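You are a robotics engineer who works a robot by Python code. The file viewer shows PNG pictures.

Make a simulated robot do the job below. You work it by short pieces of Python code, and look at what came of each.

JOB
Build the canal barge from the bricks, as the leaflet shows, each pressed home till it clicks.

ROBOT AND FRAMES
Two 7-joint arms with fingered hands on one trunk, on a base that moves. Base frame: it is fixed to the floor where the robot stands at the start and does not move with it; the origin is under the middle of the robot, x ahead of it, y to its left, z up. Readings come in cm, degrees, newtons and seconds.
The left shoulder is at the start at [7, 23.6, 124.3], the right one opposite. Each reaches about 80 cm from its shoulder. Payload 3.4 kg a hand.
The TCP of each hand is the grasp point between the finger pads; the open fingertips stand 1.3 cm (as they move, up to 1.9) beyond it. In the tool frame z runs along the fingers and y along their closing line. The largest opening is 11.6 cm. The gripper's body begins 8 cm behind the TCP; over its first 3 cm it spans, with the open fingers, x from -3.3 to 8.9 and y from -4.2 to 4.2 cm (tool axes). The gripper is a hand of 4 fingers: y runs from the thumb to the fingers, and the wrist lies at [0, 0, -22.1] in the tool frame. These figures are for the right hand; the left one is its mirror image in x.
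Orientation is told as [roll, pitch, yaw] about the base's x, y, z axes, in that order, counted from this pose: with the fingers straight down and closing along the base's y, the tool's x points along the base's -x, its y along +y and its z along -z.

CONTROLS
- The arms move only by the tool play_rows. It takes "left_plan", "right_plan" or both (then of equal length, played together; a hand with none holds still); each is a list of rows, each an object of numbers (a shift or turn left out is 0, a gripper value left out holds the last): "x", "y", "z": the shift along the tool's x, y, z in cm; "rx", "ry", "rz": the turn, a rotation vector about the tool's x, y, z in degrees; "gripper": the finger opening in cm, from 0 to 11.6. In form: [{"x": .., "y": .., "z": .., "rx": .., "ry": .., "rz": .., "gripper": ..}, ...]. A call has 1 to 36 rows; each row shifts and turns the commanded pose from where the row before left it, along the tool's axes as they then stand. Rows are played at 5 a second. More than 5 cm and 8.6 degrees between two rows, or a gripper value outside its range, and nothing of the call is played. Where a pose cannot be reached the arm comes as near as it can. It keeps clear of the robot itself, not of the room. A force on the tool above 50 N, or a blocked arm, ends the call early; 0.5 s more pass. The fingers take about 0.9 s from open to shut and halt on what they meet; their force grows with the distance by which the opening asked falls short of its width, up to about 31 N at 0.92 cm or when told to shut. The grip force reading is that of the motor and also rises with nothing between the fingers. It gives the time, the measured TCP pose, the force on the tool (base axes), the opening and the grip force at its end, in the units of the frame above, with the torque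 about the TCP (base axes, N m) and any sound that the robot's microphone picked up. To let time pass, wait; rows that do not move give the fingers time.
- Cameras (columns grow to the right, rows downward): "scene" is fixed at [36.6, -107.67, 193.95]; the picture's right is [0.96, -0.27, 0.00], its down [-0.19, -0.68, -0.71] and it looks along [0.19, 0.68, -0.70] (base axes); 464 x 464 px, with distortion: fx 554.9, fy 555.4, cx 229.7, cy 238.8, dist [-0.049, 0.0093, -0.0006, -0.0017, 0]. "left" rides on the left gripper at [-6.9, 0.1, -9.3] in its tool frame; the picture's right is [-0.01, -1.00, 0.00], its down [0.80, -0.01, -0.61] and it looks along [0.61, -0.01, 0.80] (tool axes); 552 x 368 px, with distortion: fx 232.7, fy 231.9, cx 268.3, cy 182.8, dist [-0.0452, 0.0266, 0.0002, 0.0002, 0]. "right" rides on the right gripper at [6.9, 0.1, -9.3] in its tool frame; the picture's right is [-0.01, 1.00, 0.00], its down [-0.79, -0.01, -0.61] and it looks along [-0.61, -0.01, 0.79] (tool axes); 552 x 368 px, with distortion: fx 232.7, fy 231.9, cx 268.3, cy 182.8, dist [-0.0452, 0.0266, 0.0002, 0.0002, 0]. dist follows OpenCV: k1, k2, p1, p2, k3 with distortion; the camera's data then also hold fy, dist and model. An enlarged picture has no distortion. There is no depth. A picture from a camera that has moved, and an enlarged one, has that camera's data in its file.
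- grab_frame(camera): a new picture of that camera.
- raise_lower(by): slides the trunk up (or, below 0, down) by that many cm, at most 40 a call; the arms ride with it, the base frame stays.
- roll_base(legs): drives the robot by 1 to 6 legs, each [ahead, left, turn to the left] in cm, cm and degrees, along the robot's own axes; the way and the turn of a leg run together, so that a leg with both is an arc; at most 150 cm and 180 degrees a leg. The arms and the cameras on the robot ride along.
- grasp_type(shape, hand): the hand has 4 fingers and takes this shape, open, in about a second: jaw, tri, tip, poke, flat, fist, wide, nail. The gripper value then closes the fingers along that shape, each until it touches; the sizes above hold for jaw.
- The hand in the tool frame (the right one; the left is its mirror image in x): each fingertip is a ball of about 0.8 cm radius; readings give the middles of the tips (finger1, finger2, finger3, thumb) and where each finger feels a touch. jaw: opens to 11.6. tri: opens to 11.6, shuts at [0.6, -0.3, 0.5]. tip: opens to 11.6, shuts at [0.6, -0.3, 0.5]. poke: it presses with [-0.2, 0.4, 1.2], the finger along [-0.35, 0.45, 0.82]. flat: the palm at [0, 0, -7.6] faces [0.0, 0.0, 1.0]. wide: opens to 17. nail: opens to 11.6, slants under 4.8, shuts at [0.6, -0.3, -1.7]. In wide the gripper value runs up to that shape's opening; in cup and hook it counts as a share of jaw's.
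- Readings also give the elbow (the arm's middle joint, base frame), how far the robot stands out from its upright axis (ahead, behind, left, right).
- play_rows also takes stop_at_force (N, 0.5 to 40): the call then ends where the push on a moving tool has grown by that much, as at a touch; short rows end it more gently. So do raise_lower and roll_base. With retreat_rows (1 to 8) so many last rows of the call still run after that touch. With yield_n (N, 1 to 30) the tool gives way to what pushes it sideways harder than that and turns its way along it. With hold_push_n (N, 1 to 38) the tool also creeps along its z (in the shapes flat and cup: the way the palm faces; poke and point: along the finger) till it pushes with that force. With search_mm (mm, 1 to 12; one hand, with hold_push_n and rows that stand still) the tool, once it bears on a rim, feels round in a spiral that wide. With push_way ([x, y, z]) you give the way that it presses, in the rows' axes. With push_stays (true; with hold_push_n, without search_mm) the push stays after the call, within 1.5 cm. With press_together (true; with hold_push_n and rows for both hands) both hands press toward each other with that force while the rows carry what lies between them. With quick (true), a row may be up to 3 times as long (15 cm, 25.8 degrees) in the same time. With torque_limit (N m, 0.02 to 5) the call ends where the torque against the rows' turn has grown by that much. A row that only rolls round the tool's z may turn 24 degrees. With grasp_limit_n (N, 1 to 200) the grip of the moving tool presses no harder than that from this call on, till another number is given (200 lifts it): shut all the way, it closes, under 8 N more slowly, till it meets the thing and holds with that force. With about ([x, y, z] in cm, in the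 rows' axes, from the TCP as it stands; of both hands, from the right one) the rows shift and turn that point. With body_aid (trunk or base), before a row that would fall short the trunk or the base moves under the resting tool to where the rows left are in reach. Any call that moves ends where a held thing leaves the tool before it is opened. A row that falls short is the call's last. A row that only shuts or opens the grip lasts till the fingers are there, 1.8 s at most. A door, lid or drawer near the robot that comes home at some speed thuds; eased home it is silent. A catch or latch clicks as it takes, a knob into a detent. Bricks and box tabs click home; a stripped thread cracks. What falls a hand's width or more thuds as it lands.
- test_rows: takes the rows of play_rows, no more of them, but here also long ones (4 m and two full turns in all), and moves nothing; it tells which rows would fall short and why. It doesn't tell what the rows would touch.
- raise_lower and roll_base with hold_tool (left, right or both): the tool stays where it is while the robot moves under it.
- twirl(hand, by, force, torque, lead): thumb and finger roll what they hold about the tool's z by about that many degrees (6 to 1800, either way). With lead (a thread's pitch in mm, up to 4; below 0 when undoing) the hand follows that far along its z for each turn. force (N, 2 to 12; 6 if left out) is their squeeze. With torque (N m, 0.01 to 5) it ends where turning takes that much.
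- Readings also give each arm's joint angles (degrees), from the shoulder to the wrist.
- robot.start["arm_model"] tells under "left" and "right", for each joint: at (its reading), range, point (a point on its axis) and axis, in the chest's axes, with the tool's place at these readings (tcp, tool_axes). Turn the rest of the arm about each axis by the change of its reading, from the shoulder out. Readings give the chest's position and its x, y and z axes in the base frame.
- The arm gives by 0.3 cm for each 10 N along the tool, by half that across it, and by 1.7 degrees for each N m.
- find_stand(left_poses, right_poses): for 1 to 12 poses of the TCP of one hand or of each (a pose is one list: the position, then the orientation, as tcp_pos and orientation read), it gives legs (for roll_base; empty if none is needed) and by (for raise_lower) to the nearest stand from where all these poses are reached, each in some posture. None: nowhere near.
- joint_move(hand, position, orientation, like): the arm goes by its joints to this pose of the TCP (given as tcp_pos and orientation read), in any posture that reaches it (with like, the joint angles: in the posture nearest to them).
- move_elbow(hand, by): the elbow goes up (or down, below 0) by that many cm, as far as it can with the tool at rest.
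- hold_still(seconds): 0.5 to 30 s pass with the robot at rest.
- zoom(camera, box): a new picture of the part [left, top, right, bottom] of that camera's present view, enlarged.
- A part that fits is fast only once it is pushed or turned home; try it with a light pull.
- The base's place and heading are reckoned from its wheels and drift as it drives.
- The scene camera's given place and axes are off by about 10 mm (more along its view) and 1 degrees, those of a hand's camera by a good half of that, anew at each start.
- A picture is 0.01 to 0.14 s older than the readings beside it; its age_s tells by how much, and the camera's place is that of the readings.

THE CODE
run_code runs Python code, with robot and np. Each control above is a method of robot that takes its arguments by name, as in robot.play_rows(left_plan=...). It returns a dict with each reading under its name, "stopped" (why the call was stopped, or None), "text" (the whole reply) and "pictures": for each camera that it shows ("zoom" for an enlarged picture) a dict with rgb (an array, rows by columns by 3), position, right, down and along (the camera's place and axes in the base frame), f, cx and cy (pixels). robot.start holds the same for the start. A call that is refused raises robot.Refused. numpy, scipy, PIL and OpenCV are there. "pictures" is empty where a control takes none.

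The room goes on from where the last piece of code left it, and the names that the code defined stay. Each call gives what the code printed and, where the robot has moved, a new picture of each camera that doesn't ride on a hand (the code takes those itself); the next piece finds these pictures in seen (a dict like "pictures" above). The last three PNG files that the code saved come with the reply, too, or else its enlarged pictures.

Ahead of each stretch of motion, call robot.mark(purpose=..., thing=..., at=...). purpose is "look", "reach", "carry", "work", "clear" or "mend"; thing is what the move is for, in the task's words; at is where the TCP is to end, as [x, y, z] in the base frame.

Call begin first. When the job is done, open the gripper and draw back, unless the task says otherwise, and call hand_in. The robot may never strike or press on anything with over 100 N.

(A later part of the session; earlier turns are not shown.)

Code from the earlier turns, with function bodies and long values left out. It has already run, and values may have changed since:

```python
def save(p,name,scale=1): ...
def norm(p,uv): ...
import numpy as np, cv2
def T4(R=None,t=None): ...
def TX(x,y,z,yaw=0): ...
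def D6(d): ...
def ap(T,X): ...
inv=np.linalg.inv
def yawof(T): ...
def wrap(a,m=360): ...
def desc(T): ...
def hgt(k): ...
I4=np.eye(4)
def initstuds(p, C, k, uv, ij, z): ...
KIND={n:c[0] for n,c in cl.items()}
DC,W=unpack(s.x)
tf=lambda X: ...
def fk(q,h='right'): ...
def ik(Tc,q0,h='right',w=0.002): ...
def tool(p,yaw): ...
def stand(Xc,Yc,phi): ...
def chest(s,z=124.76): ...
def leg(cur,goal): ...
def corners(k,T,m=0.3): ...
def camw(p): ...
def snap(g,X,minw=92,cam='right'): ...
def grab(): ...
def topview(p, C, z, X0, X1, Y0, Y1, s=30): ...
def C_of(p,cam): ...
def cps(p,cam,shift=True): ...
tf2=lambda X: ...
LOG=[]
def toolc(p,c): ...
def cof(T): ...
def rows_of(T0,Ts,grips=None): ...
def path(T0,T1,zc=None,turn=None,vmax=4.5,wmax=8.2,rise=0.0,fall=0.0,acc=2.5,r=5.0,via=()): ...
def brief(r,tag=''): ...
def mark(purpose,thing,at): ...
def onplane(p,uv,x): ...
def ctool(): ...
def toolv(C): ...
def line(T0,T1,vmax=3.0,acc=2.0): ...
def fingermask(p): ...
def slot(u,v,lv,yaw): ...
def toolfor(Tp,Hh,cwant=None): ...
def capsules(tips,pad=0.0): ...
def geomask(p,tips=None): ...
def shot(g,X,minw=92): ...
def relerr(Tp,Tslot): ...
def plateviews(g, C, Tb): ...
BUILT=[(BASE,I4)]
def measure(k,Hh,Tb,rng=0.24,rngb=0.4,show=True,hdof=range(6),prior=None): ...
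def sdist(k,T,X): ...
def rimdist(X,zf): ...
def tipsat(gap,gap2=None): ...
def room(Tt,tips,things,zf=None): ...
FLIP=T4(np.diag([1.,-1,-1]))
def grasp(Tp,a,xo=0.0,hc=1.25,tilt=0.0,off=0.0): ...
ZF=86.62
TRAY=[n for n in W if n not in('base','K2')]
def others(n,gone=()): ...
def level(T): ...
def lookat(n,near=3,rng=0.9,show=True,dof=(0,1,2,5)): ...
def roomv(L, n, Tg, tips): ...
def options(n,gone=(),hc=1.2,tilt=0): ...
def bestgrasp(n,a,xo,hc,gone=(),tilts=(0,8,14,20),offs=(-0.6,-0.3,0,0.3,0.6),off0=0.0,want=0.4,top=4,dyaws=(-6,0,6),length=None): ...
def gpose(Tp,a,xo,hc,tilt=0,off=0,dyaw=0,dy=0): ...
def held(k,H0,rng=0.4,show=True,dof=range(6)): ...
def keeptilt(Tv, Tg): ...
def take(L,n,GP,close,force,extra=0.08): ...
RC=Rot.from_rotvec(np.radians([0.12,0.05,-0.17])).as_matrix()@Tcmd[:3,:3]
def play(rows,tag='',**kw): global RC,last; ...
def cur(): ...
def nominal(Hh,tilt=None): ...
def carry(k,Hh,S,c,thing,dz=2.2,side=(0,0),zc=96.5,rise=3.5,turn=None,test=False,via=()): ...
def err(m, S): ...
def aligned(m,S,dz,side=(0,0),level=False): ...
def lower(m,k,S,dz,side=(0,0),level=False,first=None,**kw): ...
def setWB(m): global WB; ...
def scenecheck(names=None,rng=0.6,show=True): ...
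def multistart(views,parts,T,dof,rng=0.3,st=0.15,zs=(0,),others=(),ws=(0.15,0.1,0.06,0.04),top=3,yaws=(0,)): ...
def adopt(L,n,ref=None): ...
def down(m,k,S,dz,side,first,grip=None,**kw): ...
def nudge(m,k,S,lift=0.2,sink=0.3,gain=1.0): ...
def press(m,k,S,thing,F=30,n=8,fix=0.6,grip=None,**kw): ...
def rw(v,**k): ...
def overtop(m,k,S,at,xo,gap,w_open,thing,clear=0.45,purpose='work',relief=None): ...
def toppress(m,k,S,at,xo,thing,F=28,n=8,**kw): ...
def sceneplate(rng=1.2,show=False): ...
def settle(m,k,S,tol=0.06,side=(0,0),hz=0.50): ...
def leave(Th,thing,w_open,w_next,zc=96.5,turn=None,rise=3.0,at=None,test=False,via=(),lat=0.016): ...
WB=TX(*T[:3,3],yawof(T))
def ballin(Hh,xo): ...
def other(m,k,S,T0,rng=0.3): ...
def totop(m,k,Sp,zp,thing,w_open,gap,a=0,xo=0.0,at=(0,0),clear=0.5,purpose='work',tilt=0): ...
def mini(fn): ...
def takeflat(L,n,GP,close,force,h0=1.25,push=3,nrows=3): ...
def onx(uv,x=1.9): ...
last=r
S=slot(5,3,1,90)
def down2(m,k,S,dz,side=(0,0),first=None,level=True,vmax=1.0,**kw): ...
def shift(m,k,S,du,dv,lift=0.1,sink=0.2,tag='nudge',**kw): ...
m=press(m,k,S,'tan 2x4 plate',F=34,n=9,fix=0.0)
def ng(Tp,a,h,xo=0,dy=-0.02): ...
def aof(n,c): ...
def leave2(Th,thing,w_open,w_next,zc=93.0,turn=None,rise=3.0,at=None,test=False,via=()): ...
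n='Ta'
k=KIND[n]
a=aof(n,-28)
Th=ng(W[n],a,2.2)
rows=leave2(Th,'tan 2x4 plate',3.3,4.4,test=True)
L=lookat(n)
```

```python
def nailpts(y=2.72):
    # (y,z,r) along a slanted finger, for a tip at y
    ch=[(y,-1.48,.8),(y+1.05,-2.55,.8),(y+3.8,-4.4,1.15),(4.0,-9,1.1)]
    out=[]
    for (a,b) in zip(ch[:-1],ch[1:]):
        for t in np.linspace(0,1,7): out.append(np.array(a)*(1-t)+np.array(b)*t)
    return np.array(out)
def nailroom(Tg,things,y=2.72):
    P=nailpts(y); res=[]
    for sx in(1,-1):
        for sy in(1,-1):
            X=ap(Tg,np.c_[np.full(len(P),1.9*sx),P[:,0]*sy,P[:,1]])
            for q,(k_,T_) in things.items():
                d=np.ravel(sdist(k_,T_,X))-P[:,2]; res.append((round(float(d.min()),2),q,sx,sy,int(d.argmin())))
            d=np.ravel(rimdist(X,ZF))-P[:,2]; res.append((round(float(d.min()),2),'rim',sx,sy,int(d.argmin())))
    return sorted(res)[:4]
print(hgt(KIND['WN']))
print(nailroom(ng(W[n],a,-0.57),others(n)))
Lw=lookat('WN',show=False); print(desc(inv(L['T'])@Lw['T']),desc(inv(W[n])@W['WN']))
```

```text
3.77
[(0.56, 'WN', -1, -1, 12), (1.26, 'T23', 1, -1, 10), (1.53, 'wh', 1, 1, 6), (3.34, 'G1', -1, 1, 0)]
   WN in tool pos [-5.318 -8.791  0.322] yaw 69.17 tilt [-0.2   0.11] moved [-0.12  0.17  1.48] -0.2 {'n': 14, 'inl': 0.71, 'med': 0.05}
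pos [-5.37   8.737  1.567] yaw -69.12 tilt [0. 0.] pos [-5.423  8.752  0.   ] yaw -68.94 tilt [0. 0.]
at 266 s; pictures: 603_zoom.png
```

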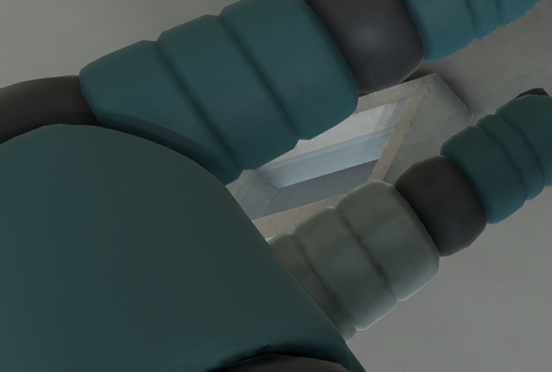

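```python
def nailtake(L,n,a,thing,hfloor=-0.636,force=5,lift=(0.2,0.35,0.5),off=0.0,dyo=-0.02):
    k=KIND[n]; Tv=L['Tv']; Tg=keeptilt(Tv,ng(L['T'],a,hfloor+0.1,dy=dyo)@TX(off,0,0))
    mid=np.r_[Tg[:2,3],Tv[2,3]-0.3*(Tv[2,3]-Tg[2,3])]
    play(rows_of(Tv,path(Tv,Tg,via=[mid],vmax=1.2,acc=1.5)),'down to '+n)
    for i in range(3):
        r=play([{'z':0}]*3,'to floor',hold_push_n=3)
        if r.get('right_touch') is not None: break
    print('  tips',r['right_fingertips'])
    r=play([{'gripper':0},{'z':0},{'z':0}],'pinch',hold_push_n=3,grasp_limit_n=force); print('  tips',r['right_fingertips'])
    u=RC.T@np.array([0,0,1.]); mark('carry',thing,toolfor(WB@S,inv(Tg)@L['T'],cof(Tg))[:3,3])
    r=play([rw(u*d) for d in lift],'lift')
    Hh=held(k,inv(Tg)@L['T']); print('  ball',ballin(Hh,0)); return Hh
S=slot(7,3,1,90)
Hh=nailtake(L,n,a,'tan 2x4 plate')
```

```text
down to Ta t 267.2 stopped None | tcp [74.0, 16.76, 86.0] [0.1, -0.1, 167.5] F [0.0, -0.1, 0.1] Tq [-0.01, 0.01, 0.01] gap 4.35 grip 0.1 q [48, 36, -52, 73, -124, 89, 12]
     {"right joints allow a turn about the tool's z of": [180.0, -190.0]}
to floor t 268.1 stopped None | tcp [73.88, 16.78, 85.93] [-0.1, 0.0, 167.6] F [-0.6, -0.2, 4.3] Tq [0.03, -0.02, 0.01] gap 4.29 grip 0.0 q [48, 36, -52, 73, -124, 89, 12]
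     {'right_mean force': [-0.14, 0.26, 2.02], 'right_touch': [[1.87, 2.7, -0.64], [-1.81, 2.65, -0.6], [-1.87, -2.7, -0.5], [2.32, -2.68, -0.55]], "right joints allow a turn about the tool's z of": [180.0, -190.0]}
  tips [[1.91, 2.71, -1.4], [-1.96, 2.71, -1.5], [-1.92, -2.63, -1.49], [1.92, -2.67, -1.51]]
pinch t 269.3 stopped None | tcp [74.08, 16.83, 85.87] [0.0, -0.1, 167.5] F [-0.2, 0.4, 2.9] Tq [0.02, 0.02, -0.05] gap 2.53 grip 5.2 q [48, 36, -52, 72, -124, 89, 12]
     {'right_mean force': [-0.05, 0.23, 1.31], 'right_touch': [[1.88, 1.58, -1.3], [-1.89, 1.55, -1.26], [-1.89, -1.62, -1.31], [1.95, -1.49, -1.3]], "right joints allow a turn about the tool's z of": [180.0, -190.0]}
  tips [[1.96, 2.06, -1.8], [-1.86, 2.0, -1.72], [-1.98, -2.03, -1.78], [1.94, -2.0, -1.82]]
lift t 270.5 stopped None | tcp [74.04, 16.86, 86.88] [0.0, -0.1, 167.6] F [0.2, -0.2, 0.1] Tq [-0.04, 0.01, 0.0] gap 2.15 grip 4.6 q [48, 36, -52, 74, -124, 90, 12]
     {'right_touch': [[1.77, 1.56, -1.0], [-1.93, 1.51, -1.09], [-1.89, -1.42, -1.1], [1.77, -1.65, -1.05]], "right joints allow a turn about the tool's z of": [180.0, -190.0]}
  held pos [-0.034  0.045 -0.53 ] yaw 0.22 tilt [-0.25 -0.45] {'n': 416, 'inl': 0.9, 'med': 0.34} tips [[1.95, 1.82, -1.88], [-1.9, 1.84, -1.78], [-1.97, -1.79, -1.81], [1.91, -1.82, -1.83]]
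  ball [0.01 0.02 1.26]
at 270 s; pictures: scene, o1.png, h.png
```

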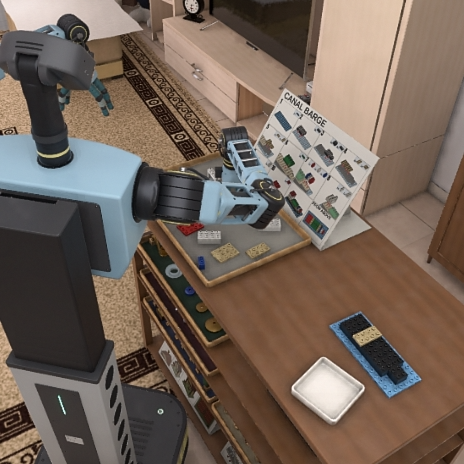

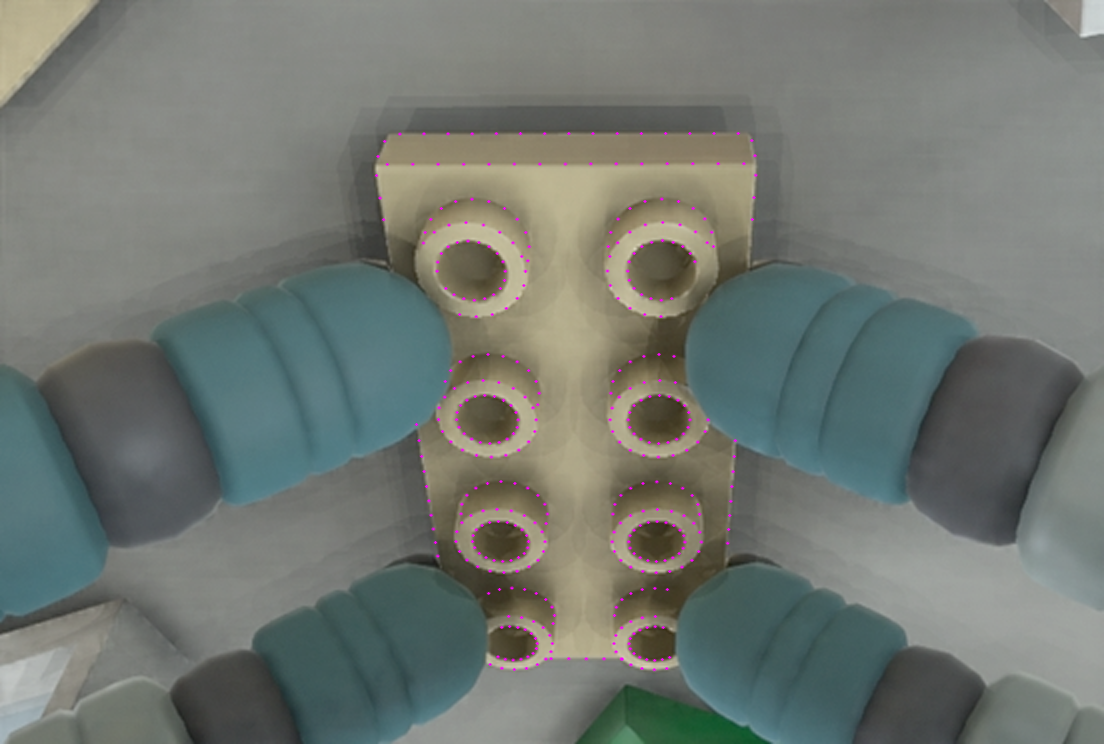

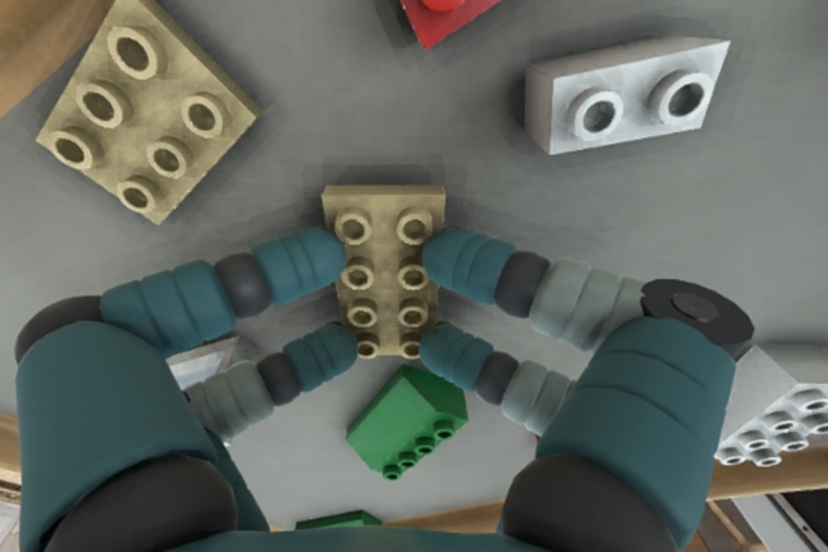

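```python
TRAY.remove(n); KK=k
m=carry(k,Hh,S,-3,'tan 2x4 plate',dz=2.0,side=(0.15,0),zc=92.5,rise=2.5)
print(last['right_elbow'],last['right_fingertips'])
```

```text
carry t 272.0 stopped stopped in row 6 (right hand): the held thing left the tool; the commanded pose is now the measured one | tcp [75.09, 13.28, 91.45] [-0.6, 0.3, 168.9] F [1.2, 0.6, -0.6] Tq [-0.01, -0.01, 0.01] gap 0.65 grip 0.0 q [47, 47, -49, 88, -119, 95, 14]
     {"right joints allow a turn about the tool's z of": [180.0, -190.0], 'stopped in row 6 (right hand)': 'the held thing left the tool; the commanded pose is now the measured one'}
    commanded turn reset [  0.15  -0.55 -23.49]
Traceback (most recent call last):
  File "code135", line 2, in <module>
    m=carry(k,Hh,S,-3,'tan 2x4 plate',dz=2.0,side=(0.15,0),zc=92.5,rise=2.5)
ValueError: zero-size array to reduction operation maximum which has no identity
at 272 s; pictures: scene, 614_zoom.png
```

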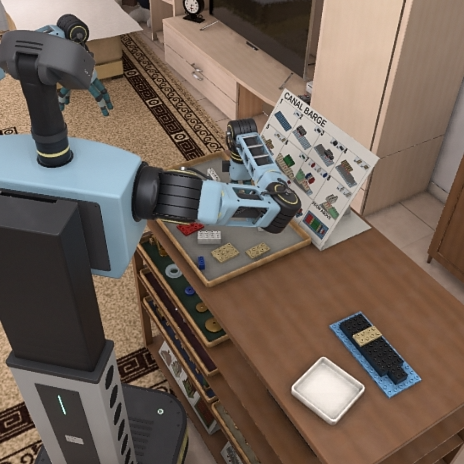

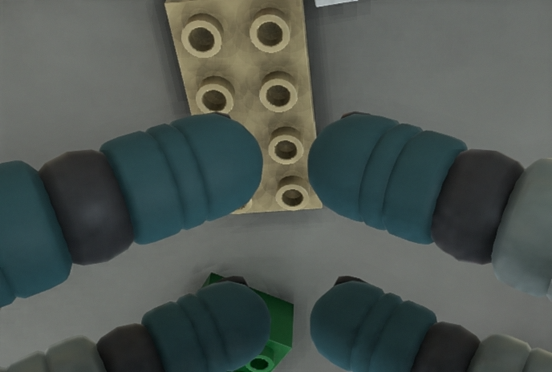

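```python
g=grab(); save(g,'h.png',2)
print(LOG[-1][1][:7]); print(LOG[-1][3].get('heard'), last['right_fingertips'])
```

```text
[{'x': -0.0001, 'y': 0.0, 'z': -0.3235, 'rx': -0.0, 'ry': -0.0, 'rz': 0.0}, {'x': -0.0006, 'y': 0.0002, 'z': -1.6818, 'rx': -0.0, 'ry': -0.0, 'rz': 0.0}, {'x': 0.828, 'y': 1.5496, 'z': -2.2638, 'rx': 0.0124, 'ry': -0.0063, 'rz': -0.6923}, {'x': 1.9358, 'y': 3.7268, 'z': -0.9251, 'rx': 0.0293, 'ry': -0.0157, 'rz': -1.6548}, {'x': 1.87, 'y': 3.8688, 'z': -0.3374, 'rx': 0.0295, 'ry': -0.017, 'rz': -1.6932}, {'x': 1.7602, 'y': 3.9341, 'z': -0.0994, 'rx': 0.0291, 'ry': -0.018, 'rz': -1.6982}, {'x': 1.6434, 'y': 3.9858, 'z': -0.0102, 'rx': 0.0287, 'ry': -0.0189, 'rz': -1.6987}]
None [[1.87, 1.2, -1.75], [-1.88, 1.23, -1.75], [-1.81, -1.14, -1.83], [1.88, -1.14, -1.81]]
at 272 s; pictures: h.png
```

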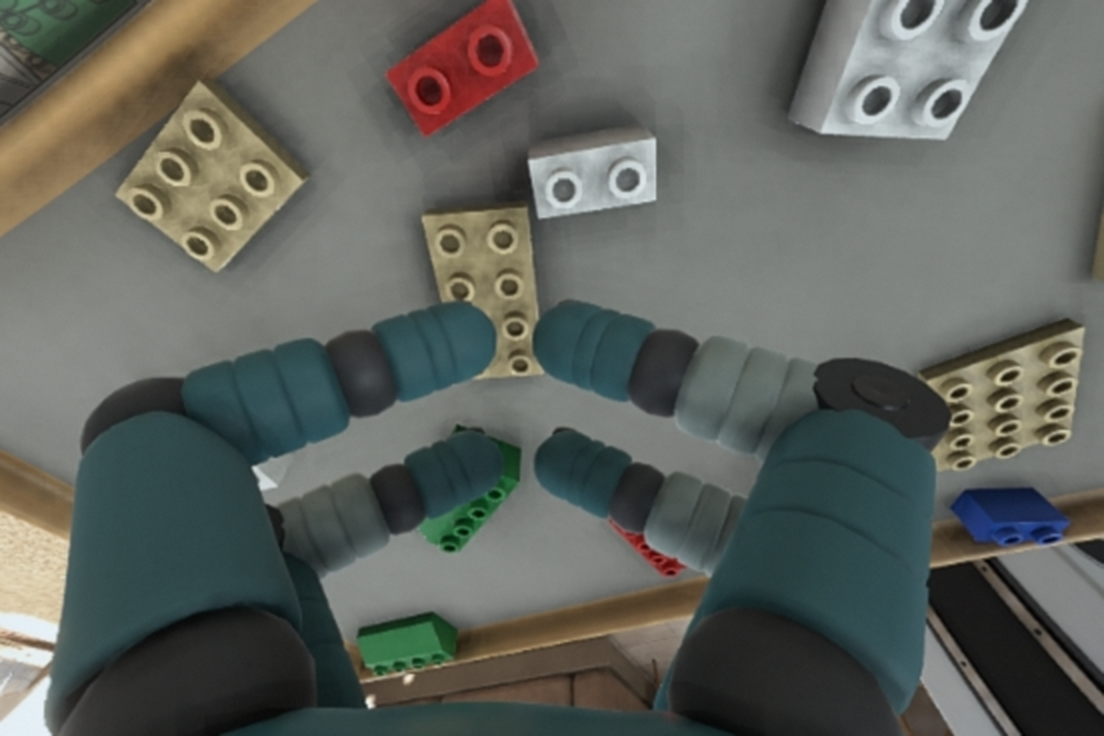

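```python
C=camw(g)
def onzc(g,C,uv,z):
    xn=np.array(norm(g,np.array([uv],float))).reshape(-1)[:2]; d=C[:3,:3]@np.r_[xn,1]; return C[:3,3]+d*(z-C[2,3])/d[2]
```

```text
at 272 s; pictures: none, as the robot has not moved
```

```python
Wold=dict(W)
Lr=lookat('T23',show=False); D=Lr['D']; Lre=lookat('re',show=False); Lwh=lookat('wh',show=False)
T0=initstuds(g,C,k,np.array([(519,364),(503,236),(450,241),(509,286)])/2,[(0,0),(3,0),(3,1),(2,0)],Lr['T'][2,3])
W['Ta']=T0; TRAY.append('Ta') if isinstance(TRAY,list) else TRAY.add('Ta')
L=lookat('Ta',rng=0.5); print(desc(inv(Wold['Ta'])@inv(D)@L['T']))
things={'wh':(KIND['wh'],Lwh['T']),'re':(KIND['re'],Lre['T']),'T23':(KIND['T23'],Lr['T']),'WN':(KIND['WN'],D@W['WN']),'Wb':(KIND['Wb'],D@W['Wb'])}
print(desc(inv(L['T'])@Lwh['T']))
for off in (0,-0.3,-0.6): print(off,nailroom(ng(L['T'],0,-0.6)@TX(off,0,0),things,y=2.55))
```

```text
T23 in tool pos [ 2.982 -8.99   4.88 ] yaw 53.21 tilt [ 0.25 -0.55] moved [ 0.05  0.14 -0.13] 0.14 {'n': 424, 'inl': 0.93, 'med': 0.26}
   re in tool pos [ 5.909 -1.122  4.801] yaw -117.78 tilt [ 0.25 -0.55] moved [-0.27  0.07 -0.12] 0.24 {'n': 159, 'inl': 0.72, 'med': 0.54}
   wh in tool pos [3.428 2.035 4.804] yaw -99.10 tilt [ 0.25 -0.55] moved [-0.06  0.06 -0.16] 0.1 {'n': 180, 'inl': 0.85, 'med': 0.3}
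   Ta in tool pos [-0.987 -1.081  4.847] yaw -4.50 tilt [ 0.25 -0.55] moved [-0.1   0.02 -0.06] 0.64 {'n': 392, 'inl': 0.89, 'med': 0.32}
pos [ 0.672 -2.245 -0.06 ] yaw 5.94 tilt [0. 0.]
pos [ 4.157 -3.454  0.032] yaw 94.59 tilt [0. 0.]
0 [(0.6, 'wh', 1, 1, 0), (1.59, 'WN', -1, -1, 13), (1.98, 'T23', 1, -1, 12), (3.29, 'Wb', 1, 1, 13)]
-0.3 [(0.89, 'wh', 1, 1, 0), (1.45, 'WN', -1, -1, 13), (2.15, 'T23', 1, -1, 12), (3.51, 'Wb', 1, 1, 13)]
-0.6 [(1.19, 'wh', 1, 1, 0), (1.33, 'WN', -1, -1, 13), (2.33, 'T23', 1, -1, 12), (3.73, 'Wb', 1, 1, 13)]
at 272 s; pictures: o1.png
```

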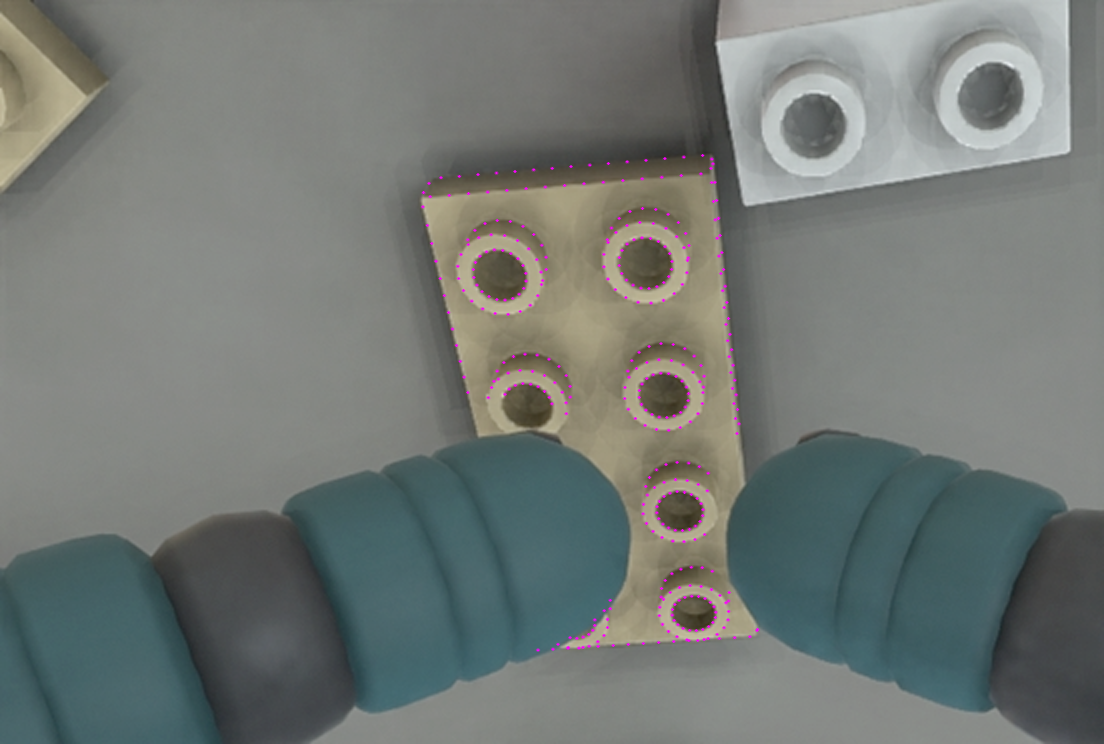

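```python
Tv=L['Tv']; Tg=ng(L['T'],0,-0.636+0.15); mid=np.r_[Tg[:2,3],Tv[2,3]-0.45*(Tv[2,3]-Tg[2,3])]
mark('mend','tan 2x4 plate',Tg[:3,3]-[0,0,0.15])
Ts=path(Tv,Tg,via=[mid],vmax=1.2,acc=1.5); play(rows_of(Tv,Ts,[4.2]*len(Ts)),'down')
Hh=held(k,inv(Tg)@L['T'],show=False)
for i in range(3):
    r=play([{'z':0}]*3,'to floor',hold_push_n=3)
    if r.get('right_touch') is not None: break
print(r['right_fingertips'])
r=play([{'gripper':2.4},{'z':0},{'z':0}],'pinch',grasp_limit_n=2)
Hh=held(k,Hh); print(ballin(Hh,0))
```

```text
down t 273.9 stopped None | tcp [74.45, 14.3, 86.14] [-0.3, -0.1, 173.3] F [0.4, 0.9, -0.7] Tq [-0.03, 0.02, -0.03] gap 4.12 grip 0.1 q [45, 42, -52, 80, -122, 88, 8]
     {"right joints allow a turn about the tool's z of": [180.0, -180.0]}
  held pos [-0.045 -0.219 -0.484] yaw -0.07 tilt [-0.33 -0.09] {'n': 514, 'inl': 0.96, 'med': 0.3} tips [[1.93, 2.68, -1.55], [-1.96, 2.75, -1.48], [-1.86, -2.72, -1.62], [1.88, -2.68, -1.51]]
to floor t 274.8 stopped None | tcp [74.44, 14.22, 85.91] [-0.4, -0.1, 173.3] F [-0.5, -0.8, 2.9] Tq [-0.06, 0.01, 0.0] gap 4.09 grip 0.0 q [45, 42, -52, 80, -122, 88, 8]
     {'right_mean force': [0.09, -0.5, 1.51], 'right_touch': [None, [-1.87, 2.59, -0.59], None, [2.24, -2.68, -0.58]], "right joints allow a turn about the tool's z of": [190.0, -180.0]}
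[[1.93, 2.68, -1.55], [-1.96, 2.75, -1.48], [-1.86, -2.72, -1.62], [1.88, -2.68, -1.51]]
pinch t 276.0 stopped None | tcp [74.43, 14.29, 85.81] [-0.4, -0.1, 173.3] F [0.4, 0.3, 0.6] Tq [0.0, 0.01, -0.01] gap 2.79 grip 1.8 q [45, 42, -52, 80, -122, 88, 8]
     {'right_mean force': [0.01, -0.23, 0.9], 'right_touch': [[1.92, 1.6, -1.27], None, [-1.91, -1.63, -1.27], [1.88, -1.58, -1.28]], "right joints allow a turn about the tool's z of": [190.0, -180.0]}
  held pos [-0.05   0.062 -0.842] yaw -0.09 tilt [-0.29 -0.13] {'n': 477, 'inl': 0.91, 'med': 0.32} tips [[1.88, 2.15, -1.83], [-1.88, 2.19, -1.85], [-1.88, -2.08, -1.83], [1.95, -2.15, -1.86]]
[0.05 0.03 0.96]
at 276 s; pictures: scene, o1.png, h.png
```

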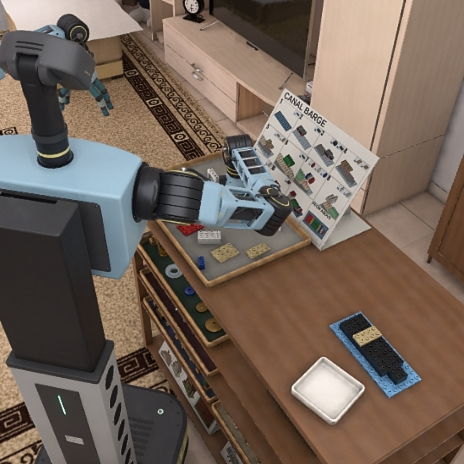

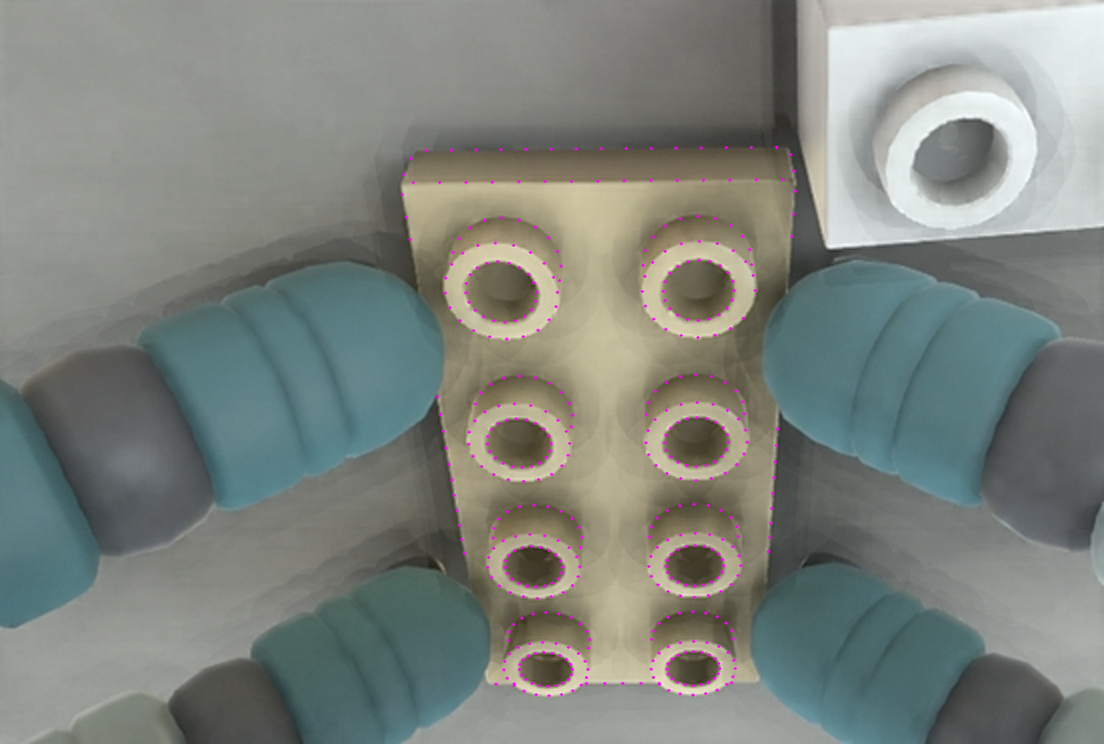

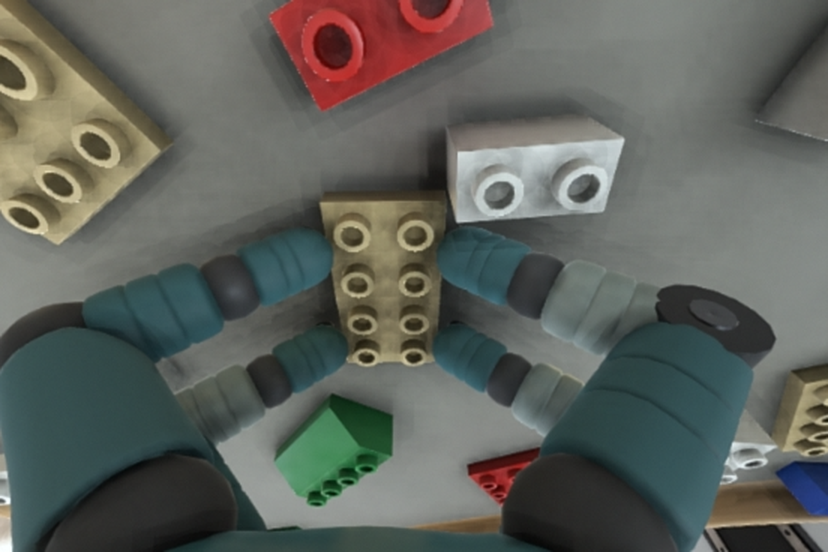

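```python
u=RC.T@np.array([0,0,1.])
r=play([rw(u*0.15),rw(u*0.25)],'lift'); Hh=held(k,Hh,show=False); print(r['time_s'],ballin(Hh,0))
r=robot.hold_still(seconds=1.5); last=r; brief(r,'wait'); Hh=held(k,Hh); print(r['time_s'],ballin(Hh,0))
```

```text
lift t 277.4 stopped stopped in row 2 (right hand): the held thing left the tool; the commanded pose is now the measured one | tcp [74.4, 14.24, 86.02] [-0.4, -0.1, 173.3] F [1.0, 0.9, 0.2] Tq [0.0, 0.01, 0.01] gap 2.42 grip 1.7 q [45, 42, -52, 80, -122, 88, 8]
     {"right joints allow a turn about the tool's z of": [180.0, -180.0], 'stopped in row 2 (right hand)': 'the held thing left the tool; the commanded pose is now the measured one'}
    commanded turn reset [ 0.31  0.09 -0.09]
  held pos [-0.101  0.069 -0.533] yaw 0.76 tilt [-0.23 -0.13] {'n': 448, 'inl': 0.9, 'med': 0.33} tips [[1.92, 1.96, -1.75], [-1.99, 2.01, -1.76], [-1.92, -1.98, -1.73], [1.91, -1.92, -1.81]]
277.4 [0.06 0.05 1.19]
wait t 278.9 stopped None | tcp [74.4, 14.24, 86.03] [-0.4, -0.1, 173.3] F [0.2, 0.5, 0.3] Tq [-0.01, 0.03, -0.02] gap 2.35 grip 0.0 q [45, 42, -52, 80, -122, 88, 8]
     {'right_mean force': [0.27, -0.07, 0.33]}
  held pos [-0.084  0.039 -0.532] yaw 1.04 tilt [-0.27 -0.1 ] {'n': 444, 'inl': 0.91, 'med': 0.31} tips [[1.94, 1.96, -1.68], [-1.9, 1.95, -1.71], [-1.93, -1.93, -1.72], [1.86, -1.96, -1.68]]
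278.9 [0.06 0.03 1.13]
at 279 s; pictures: scene, o1.png, h.png
```

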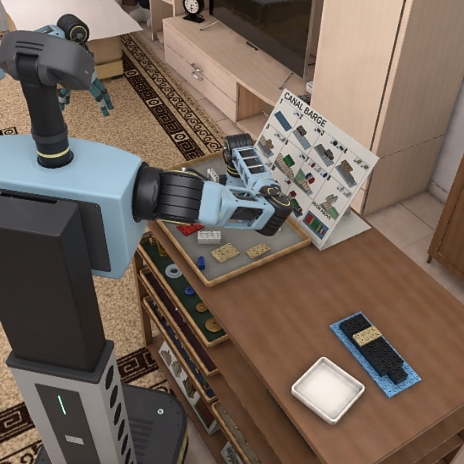

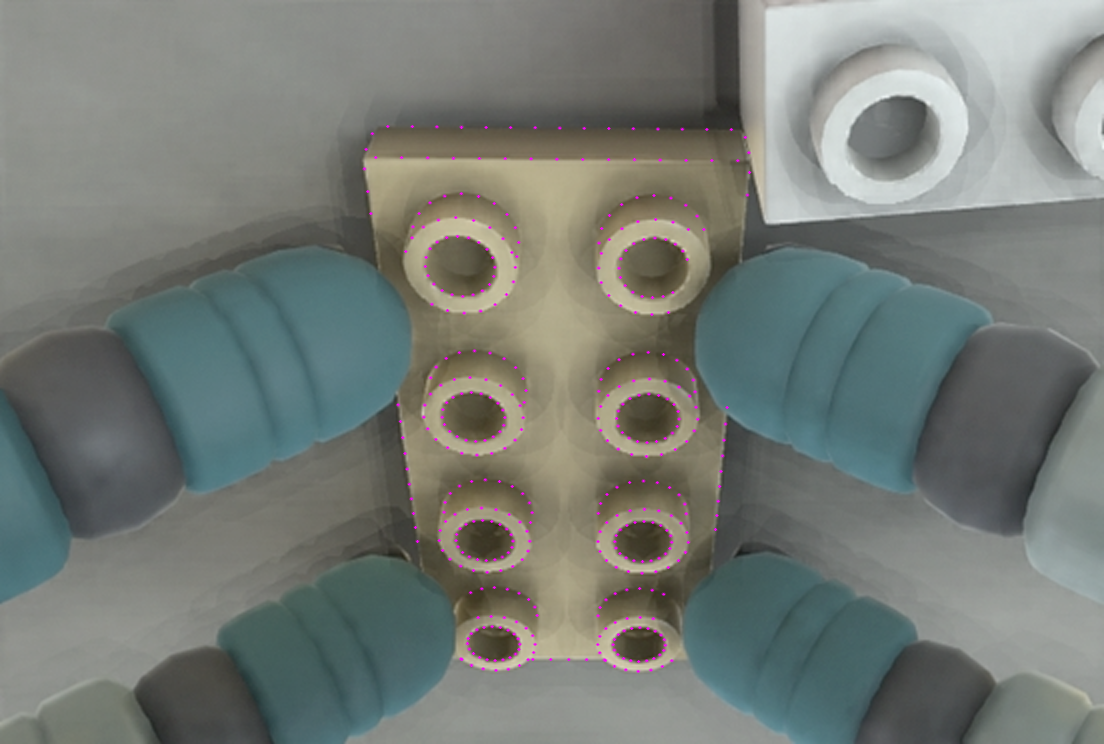

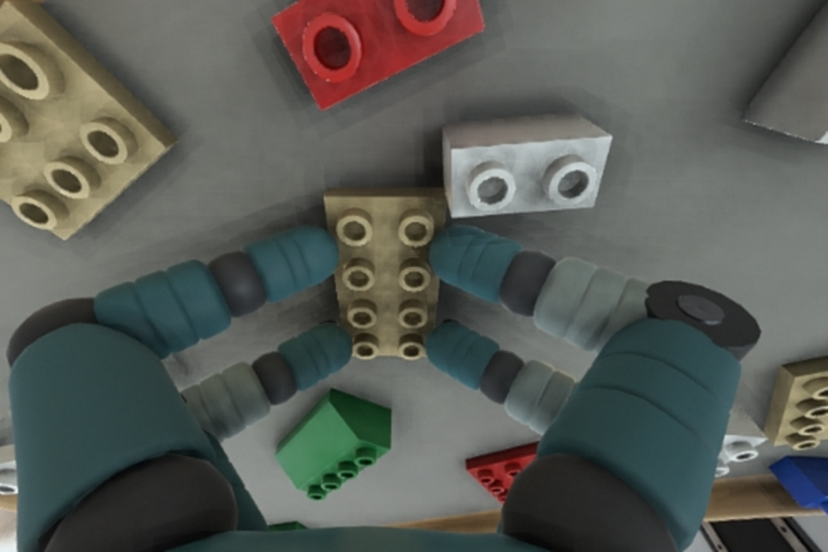

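```python
def np1(Tp,a,xo,h,tilt,off=0.0,dy=-0.02,zb=-1.5):
    "one pair of slanted tips with its balls h above the piece's underside"
    return Tp@TX(0,0,h,a)@TX(off,0,0)@FLIP@D6([0,0,0,0,-np.sign(xo)*tilt,0])@TX(-xo,dy,-zb)
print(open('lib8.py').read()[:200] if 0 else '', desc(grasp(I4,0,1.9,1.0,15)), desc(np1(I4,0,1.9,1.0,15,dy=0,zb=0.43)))
L=lookat('Ta',rng=0.5,show=False); Lwh=lookat('wh',show=False)
things={'wh':(KIND['wh'],Lwh['T']),'re':(KIND['re'],Lre['T']),'T23':(KIND['T23'],Lr['T']),'WN':(KIND['WN'],D@W['WN']),'Wb':(KIND['Wb'],D@W['Wb']),'G1':(KIND['G1'],D@W['G1'])}
Tg=np1(L['T'],0,1.9,1.05,15,off=-0.13); print(nailroom(Tg,things,y=2.72))
print('tips above floor',ap(inv(L['T'])@Tg,[[1.9,2.7,-1.5],[-1.9,2.7,-1.5],[6.9,0,-9.3]]).round(2))
Hn=inv(Tg)@L['T']; T1=toolfor(WB@TX(0,0,0.4)@S,Hn,-3)
T0=cur(); Ts=[Tg]+path(Tg,T1,zc=93,rise=2.5,fall=0.5); print(robot.test_rows(right_plan=rows_of(T0,Ts))['text'])
```

```text
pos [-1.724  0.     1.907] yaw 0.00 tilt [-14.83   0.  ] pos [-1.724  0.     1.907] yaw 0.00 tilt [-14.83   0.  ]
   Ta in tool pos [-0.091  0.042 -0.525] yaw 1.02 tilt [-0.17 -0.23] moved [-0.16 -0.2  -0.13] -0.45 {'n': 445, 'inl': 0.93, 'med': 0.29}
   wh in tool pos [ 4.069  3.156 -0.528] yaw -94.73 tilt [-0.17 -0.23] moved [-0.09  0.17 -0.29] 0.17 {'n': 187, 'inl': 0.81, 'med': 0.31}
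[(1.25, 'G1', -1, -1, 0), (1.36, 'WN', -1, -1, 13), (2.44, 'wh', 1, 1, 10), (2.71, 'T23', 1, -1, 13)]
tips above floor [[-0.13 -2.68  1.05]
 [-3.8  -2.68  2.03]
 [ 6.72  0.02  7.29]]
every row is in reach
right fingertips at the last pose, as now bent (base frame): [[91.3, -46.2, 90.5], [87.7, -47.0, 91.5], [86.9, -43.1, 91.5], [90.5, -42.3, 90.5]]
at 279 s; pictures: scene, 641_zoom.png, 643_zoom.png
```

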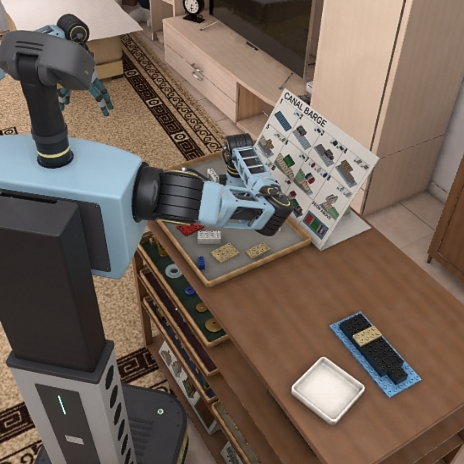

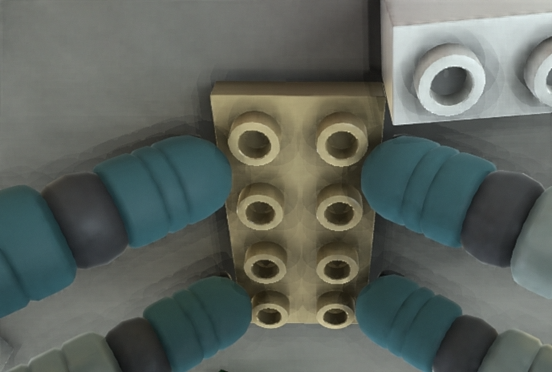

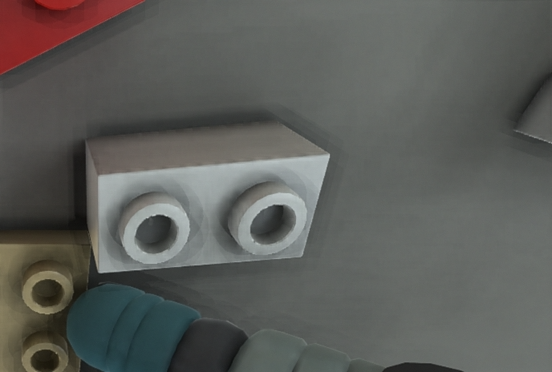

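```python
Tv=L['Tv']; mark('mend','tan 2x4 plate',Tg[:3,3]); u=RC.T@np.array([0,0,1.])
T0=T4(None,[0,0,0.45])@Tv; Tg1=T4(None,[0,0,0.3])@Tg
rows=[rw(u*0.45,gripper=4.2)]+rows_of(T0,path(T0,Tg1,vmax=1.0,acc=1.0,wmax=5))
r=play(rows,'lean',grasp_limit_n=8)
Hh=held(k,inv(Tg1)@L['T'],rng=0.5); print(ballin(Hh,1.9))
```

```text
lean t 280.4 stopped None | tcp [71.98, 14.47, 86.97] [-0.2, -14.7, 172.5] F [-0.1, 0.0, 1.3] Tq [0.0, 0.02, 0.04] gap 4.18 grip 0.0 q [44, 42, -47, 76, -109, 89, 2]
     {"right joints allow a turn about the tool's z of": [190.0, -170.0]}
  held pos [ 2.435  0.048 -0.381] yaw 0.29 tilt [-14.69   0.08] {'n': 513, 'inl': 0.94, 'med': 0.27} tips [[1.85, 2.58, -1.53], [-1.89, 2.71, -1.51], [-1.92, -2.69, -1.53], [1.87, -2.71, -1.5]]
[-0.3   0.11  1.21]
at 280 s; pictures: scene, o1.png, h.png
```

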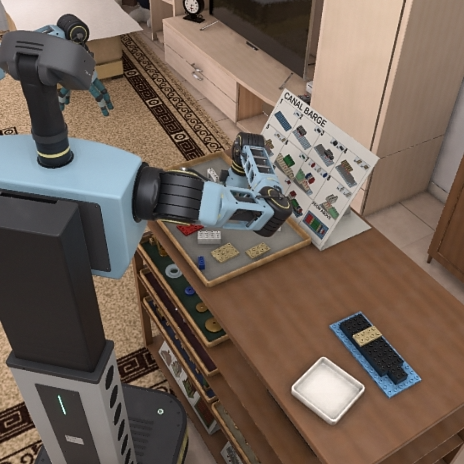

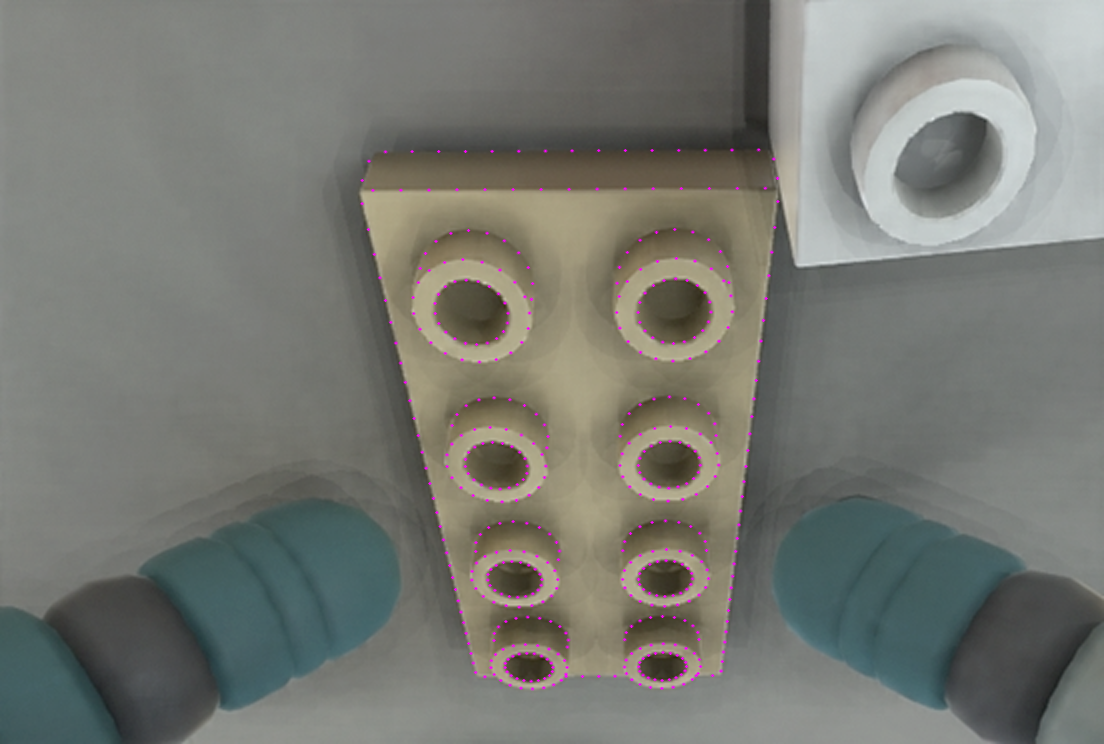

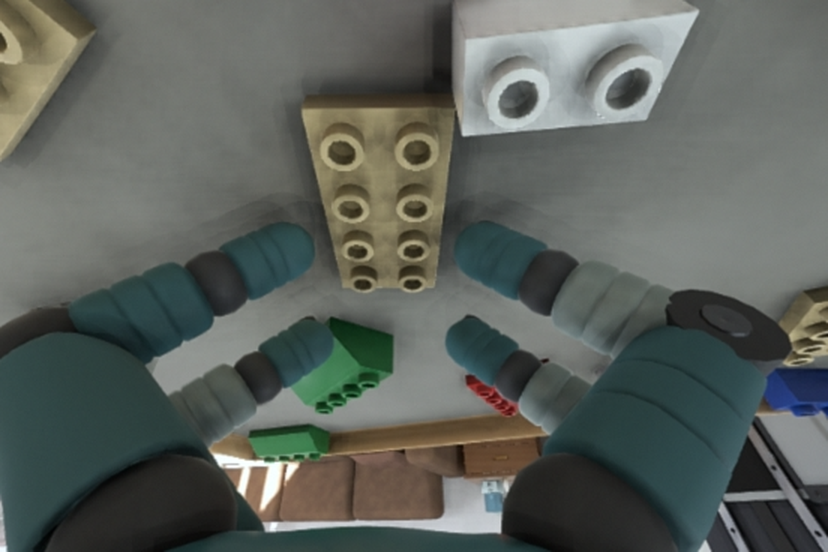

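```python
Rp=L['T'][:3,:3]; w=RC.T@np.array([0,0,-1.]); pw=[float(v) for v in w]
r=play([rw(RC.T@Rp@np.array([0.07,-0.05,-0.25]))],'down')
for i in range(3):
    r=play([{'z':0}]*3,'to floor',hold_push_n=3,push_way=pw)
    if r.get('right_touch') is not None: break
r=play([{'gripper':0},{'z':0},{'z':0}],'pinch',hold_push_n=3,push_way=pw,grasp_limit_n=8); print(r['right_fingertips'])
Hh=held(k,TX(0,0,-0.3)@Hh); print(ballin(Hh,1.9))
```

```text
down t 280.9 stopped None | tcp [71.94, 14.42, 86.68] [-0.2, -14.8, 172.5] F [-0.5, -0.5, -0.6] Tq [-0.02, -0.01, 0.01] gap 4.18 grip 0.0 q [44, 42, -47, 76, -109, 89, 2]
     {"right joints allow a turn about the tool's z of": [190.0, -170.0]}
to floor t 281.8 stopped None | tcp [71.95, 14.32, 86.58] [-0.3, -14.7, 172.5] F [0.9, -0.3, 2.3] Tq [0.07, -0.09, -0.02] gap 4.14 grip 0.0 q [44, 42, -47, 75, -109, 88, 2]
     {'right_mean force': [0.25, -0.27, 0.44], 'right_touch': [None, None, None, [2.3, -2.62, -0.56]], "right joints allow a turn about the tool's z of": [190.0, -170.0]}
pinch t 283.0 stopped None | tcp [71.99, 14.35, 86.44] [-0.2, -14.7, 172.5] F [1.1, -0.5, 1.0] Tq [0.0, -0.05, -0.02] gap 2.14 grip 0.0 q [43, 42, -47, 75, -109, 88, 2]
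     {'right_mean force': [0.16, 0.34, 0.76], 'right_touch': [[2.03, 1.6, -1.15], None, None, [2.06, -1.6, -1.14]], "right joints allow a turn about the tool's z of": [190.0, -170.0]}
[[1.92, 2.09, -1.75], [-1.84, 1.49, -1.64], [-1.91, -1.54, -1.64], [1.88, -2.08, -1.64]]
  held pos [ 2.256  0.071 -0.778] yaw -0.08 tilt [-14.77  -0.08] {'n': 487, 'inl': 0.92, 'med': 0.29} tips [[1.92, 2.09, -1.75], [-1.84, 1.49, -1.64], [-1.91, -1.54, -1.64], [1.88, -2.08, -1.64]]
[-0.14  0.06  0.95]
at 283 s; pictures: scene, o1.png, h.png
```

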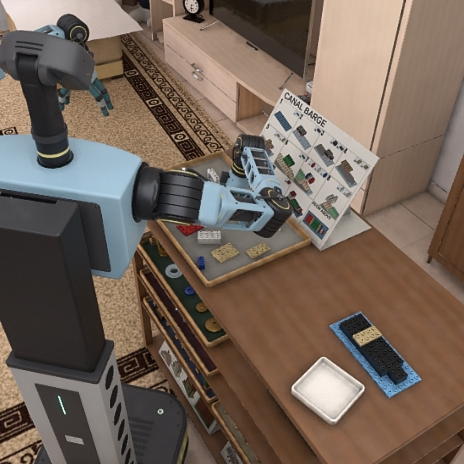

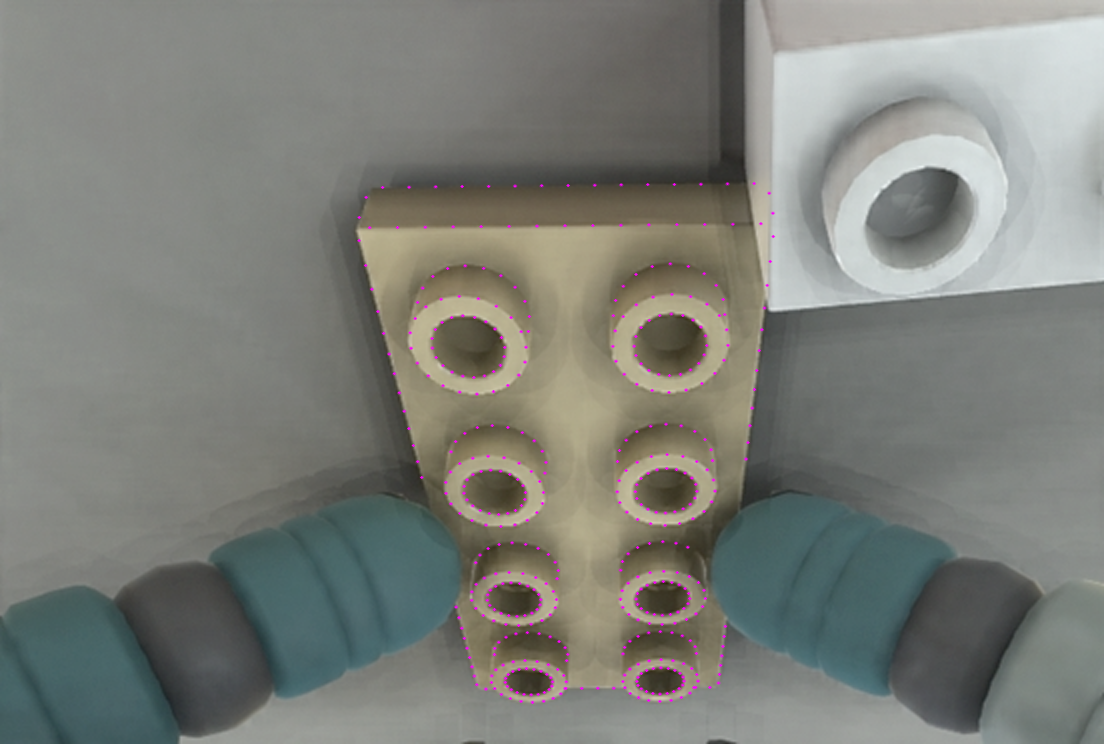

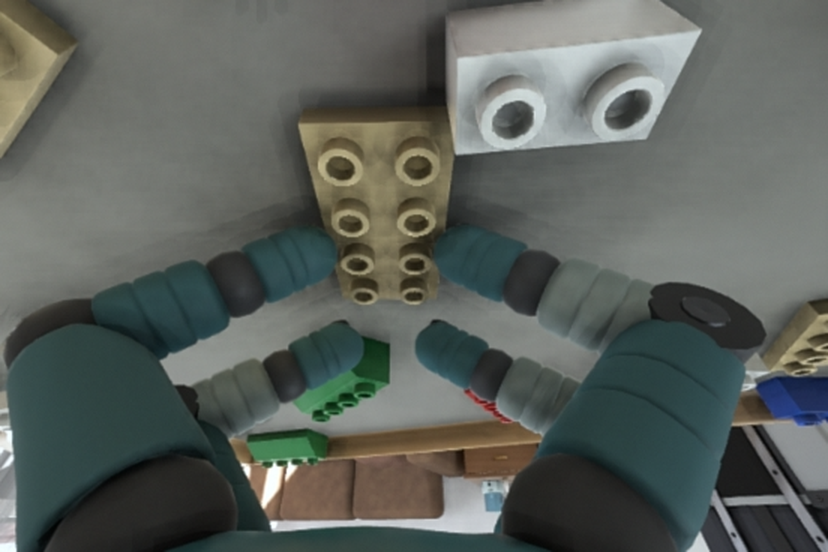

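```python
r=play([{'gripper':0.8},{'z':0},{'z':0},{'z':0}],'pinch',grasp_limit_n=8); print(r['right_fingertips'])
Hh=held(k,Hh,show=False); print(ballin(Hh,1.9))
```

```text
pinch t 284.4 stopped None | tcp [72.0, 14.4, 86.55] [-0.3, -14.8, 172.5] F [-0.6, -0.8, 3.9] Tq [0.01, -0.11, 0.01] gap 1.64 grip 7.1 q [43, 42, -47, 76, -109, 88, 2]
     {'right_mean force': [0.12, -0.01, 2.51], 'right_touch': [[1.85, 1.6, -0.98], None, None, [1.77, -1.59, -1.11]], "right joints allow a turn about the tool's z of": [190.0, -170.0]}
[[2.01, 1.76, -1.78], [-1.9, 0.73, -2.01], [-1.91, -0.65, -2.11], [1.86, -1.84, -1.79]]
  held pos [ 2.265  0.059 -0.696] yaw -0.11 tilt [-14.63  -0.14] {'n': 447, 'inl': 0.91, 'med': 0.31} tips [[2.01, 1.76, -1.78], [-1.9, 0.73, -2.01], [-1.91, -0.65, -2.11], [1.86, -1.84, -1.79]]
[-0.08  0.1   1.1 ]
at 284 s; pictures: scene, 658_zoom.png
```

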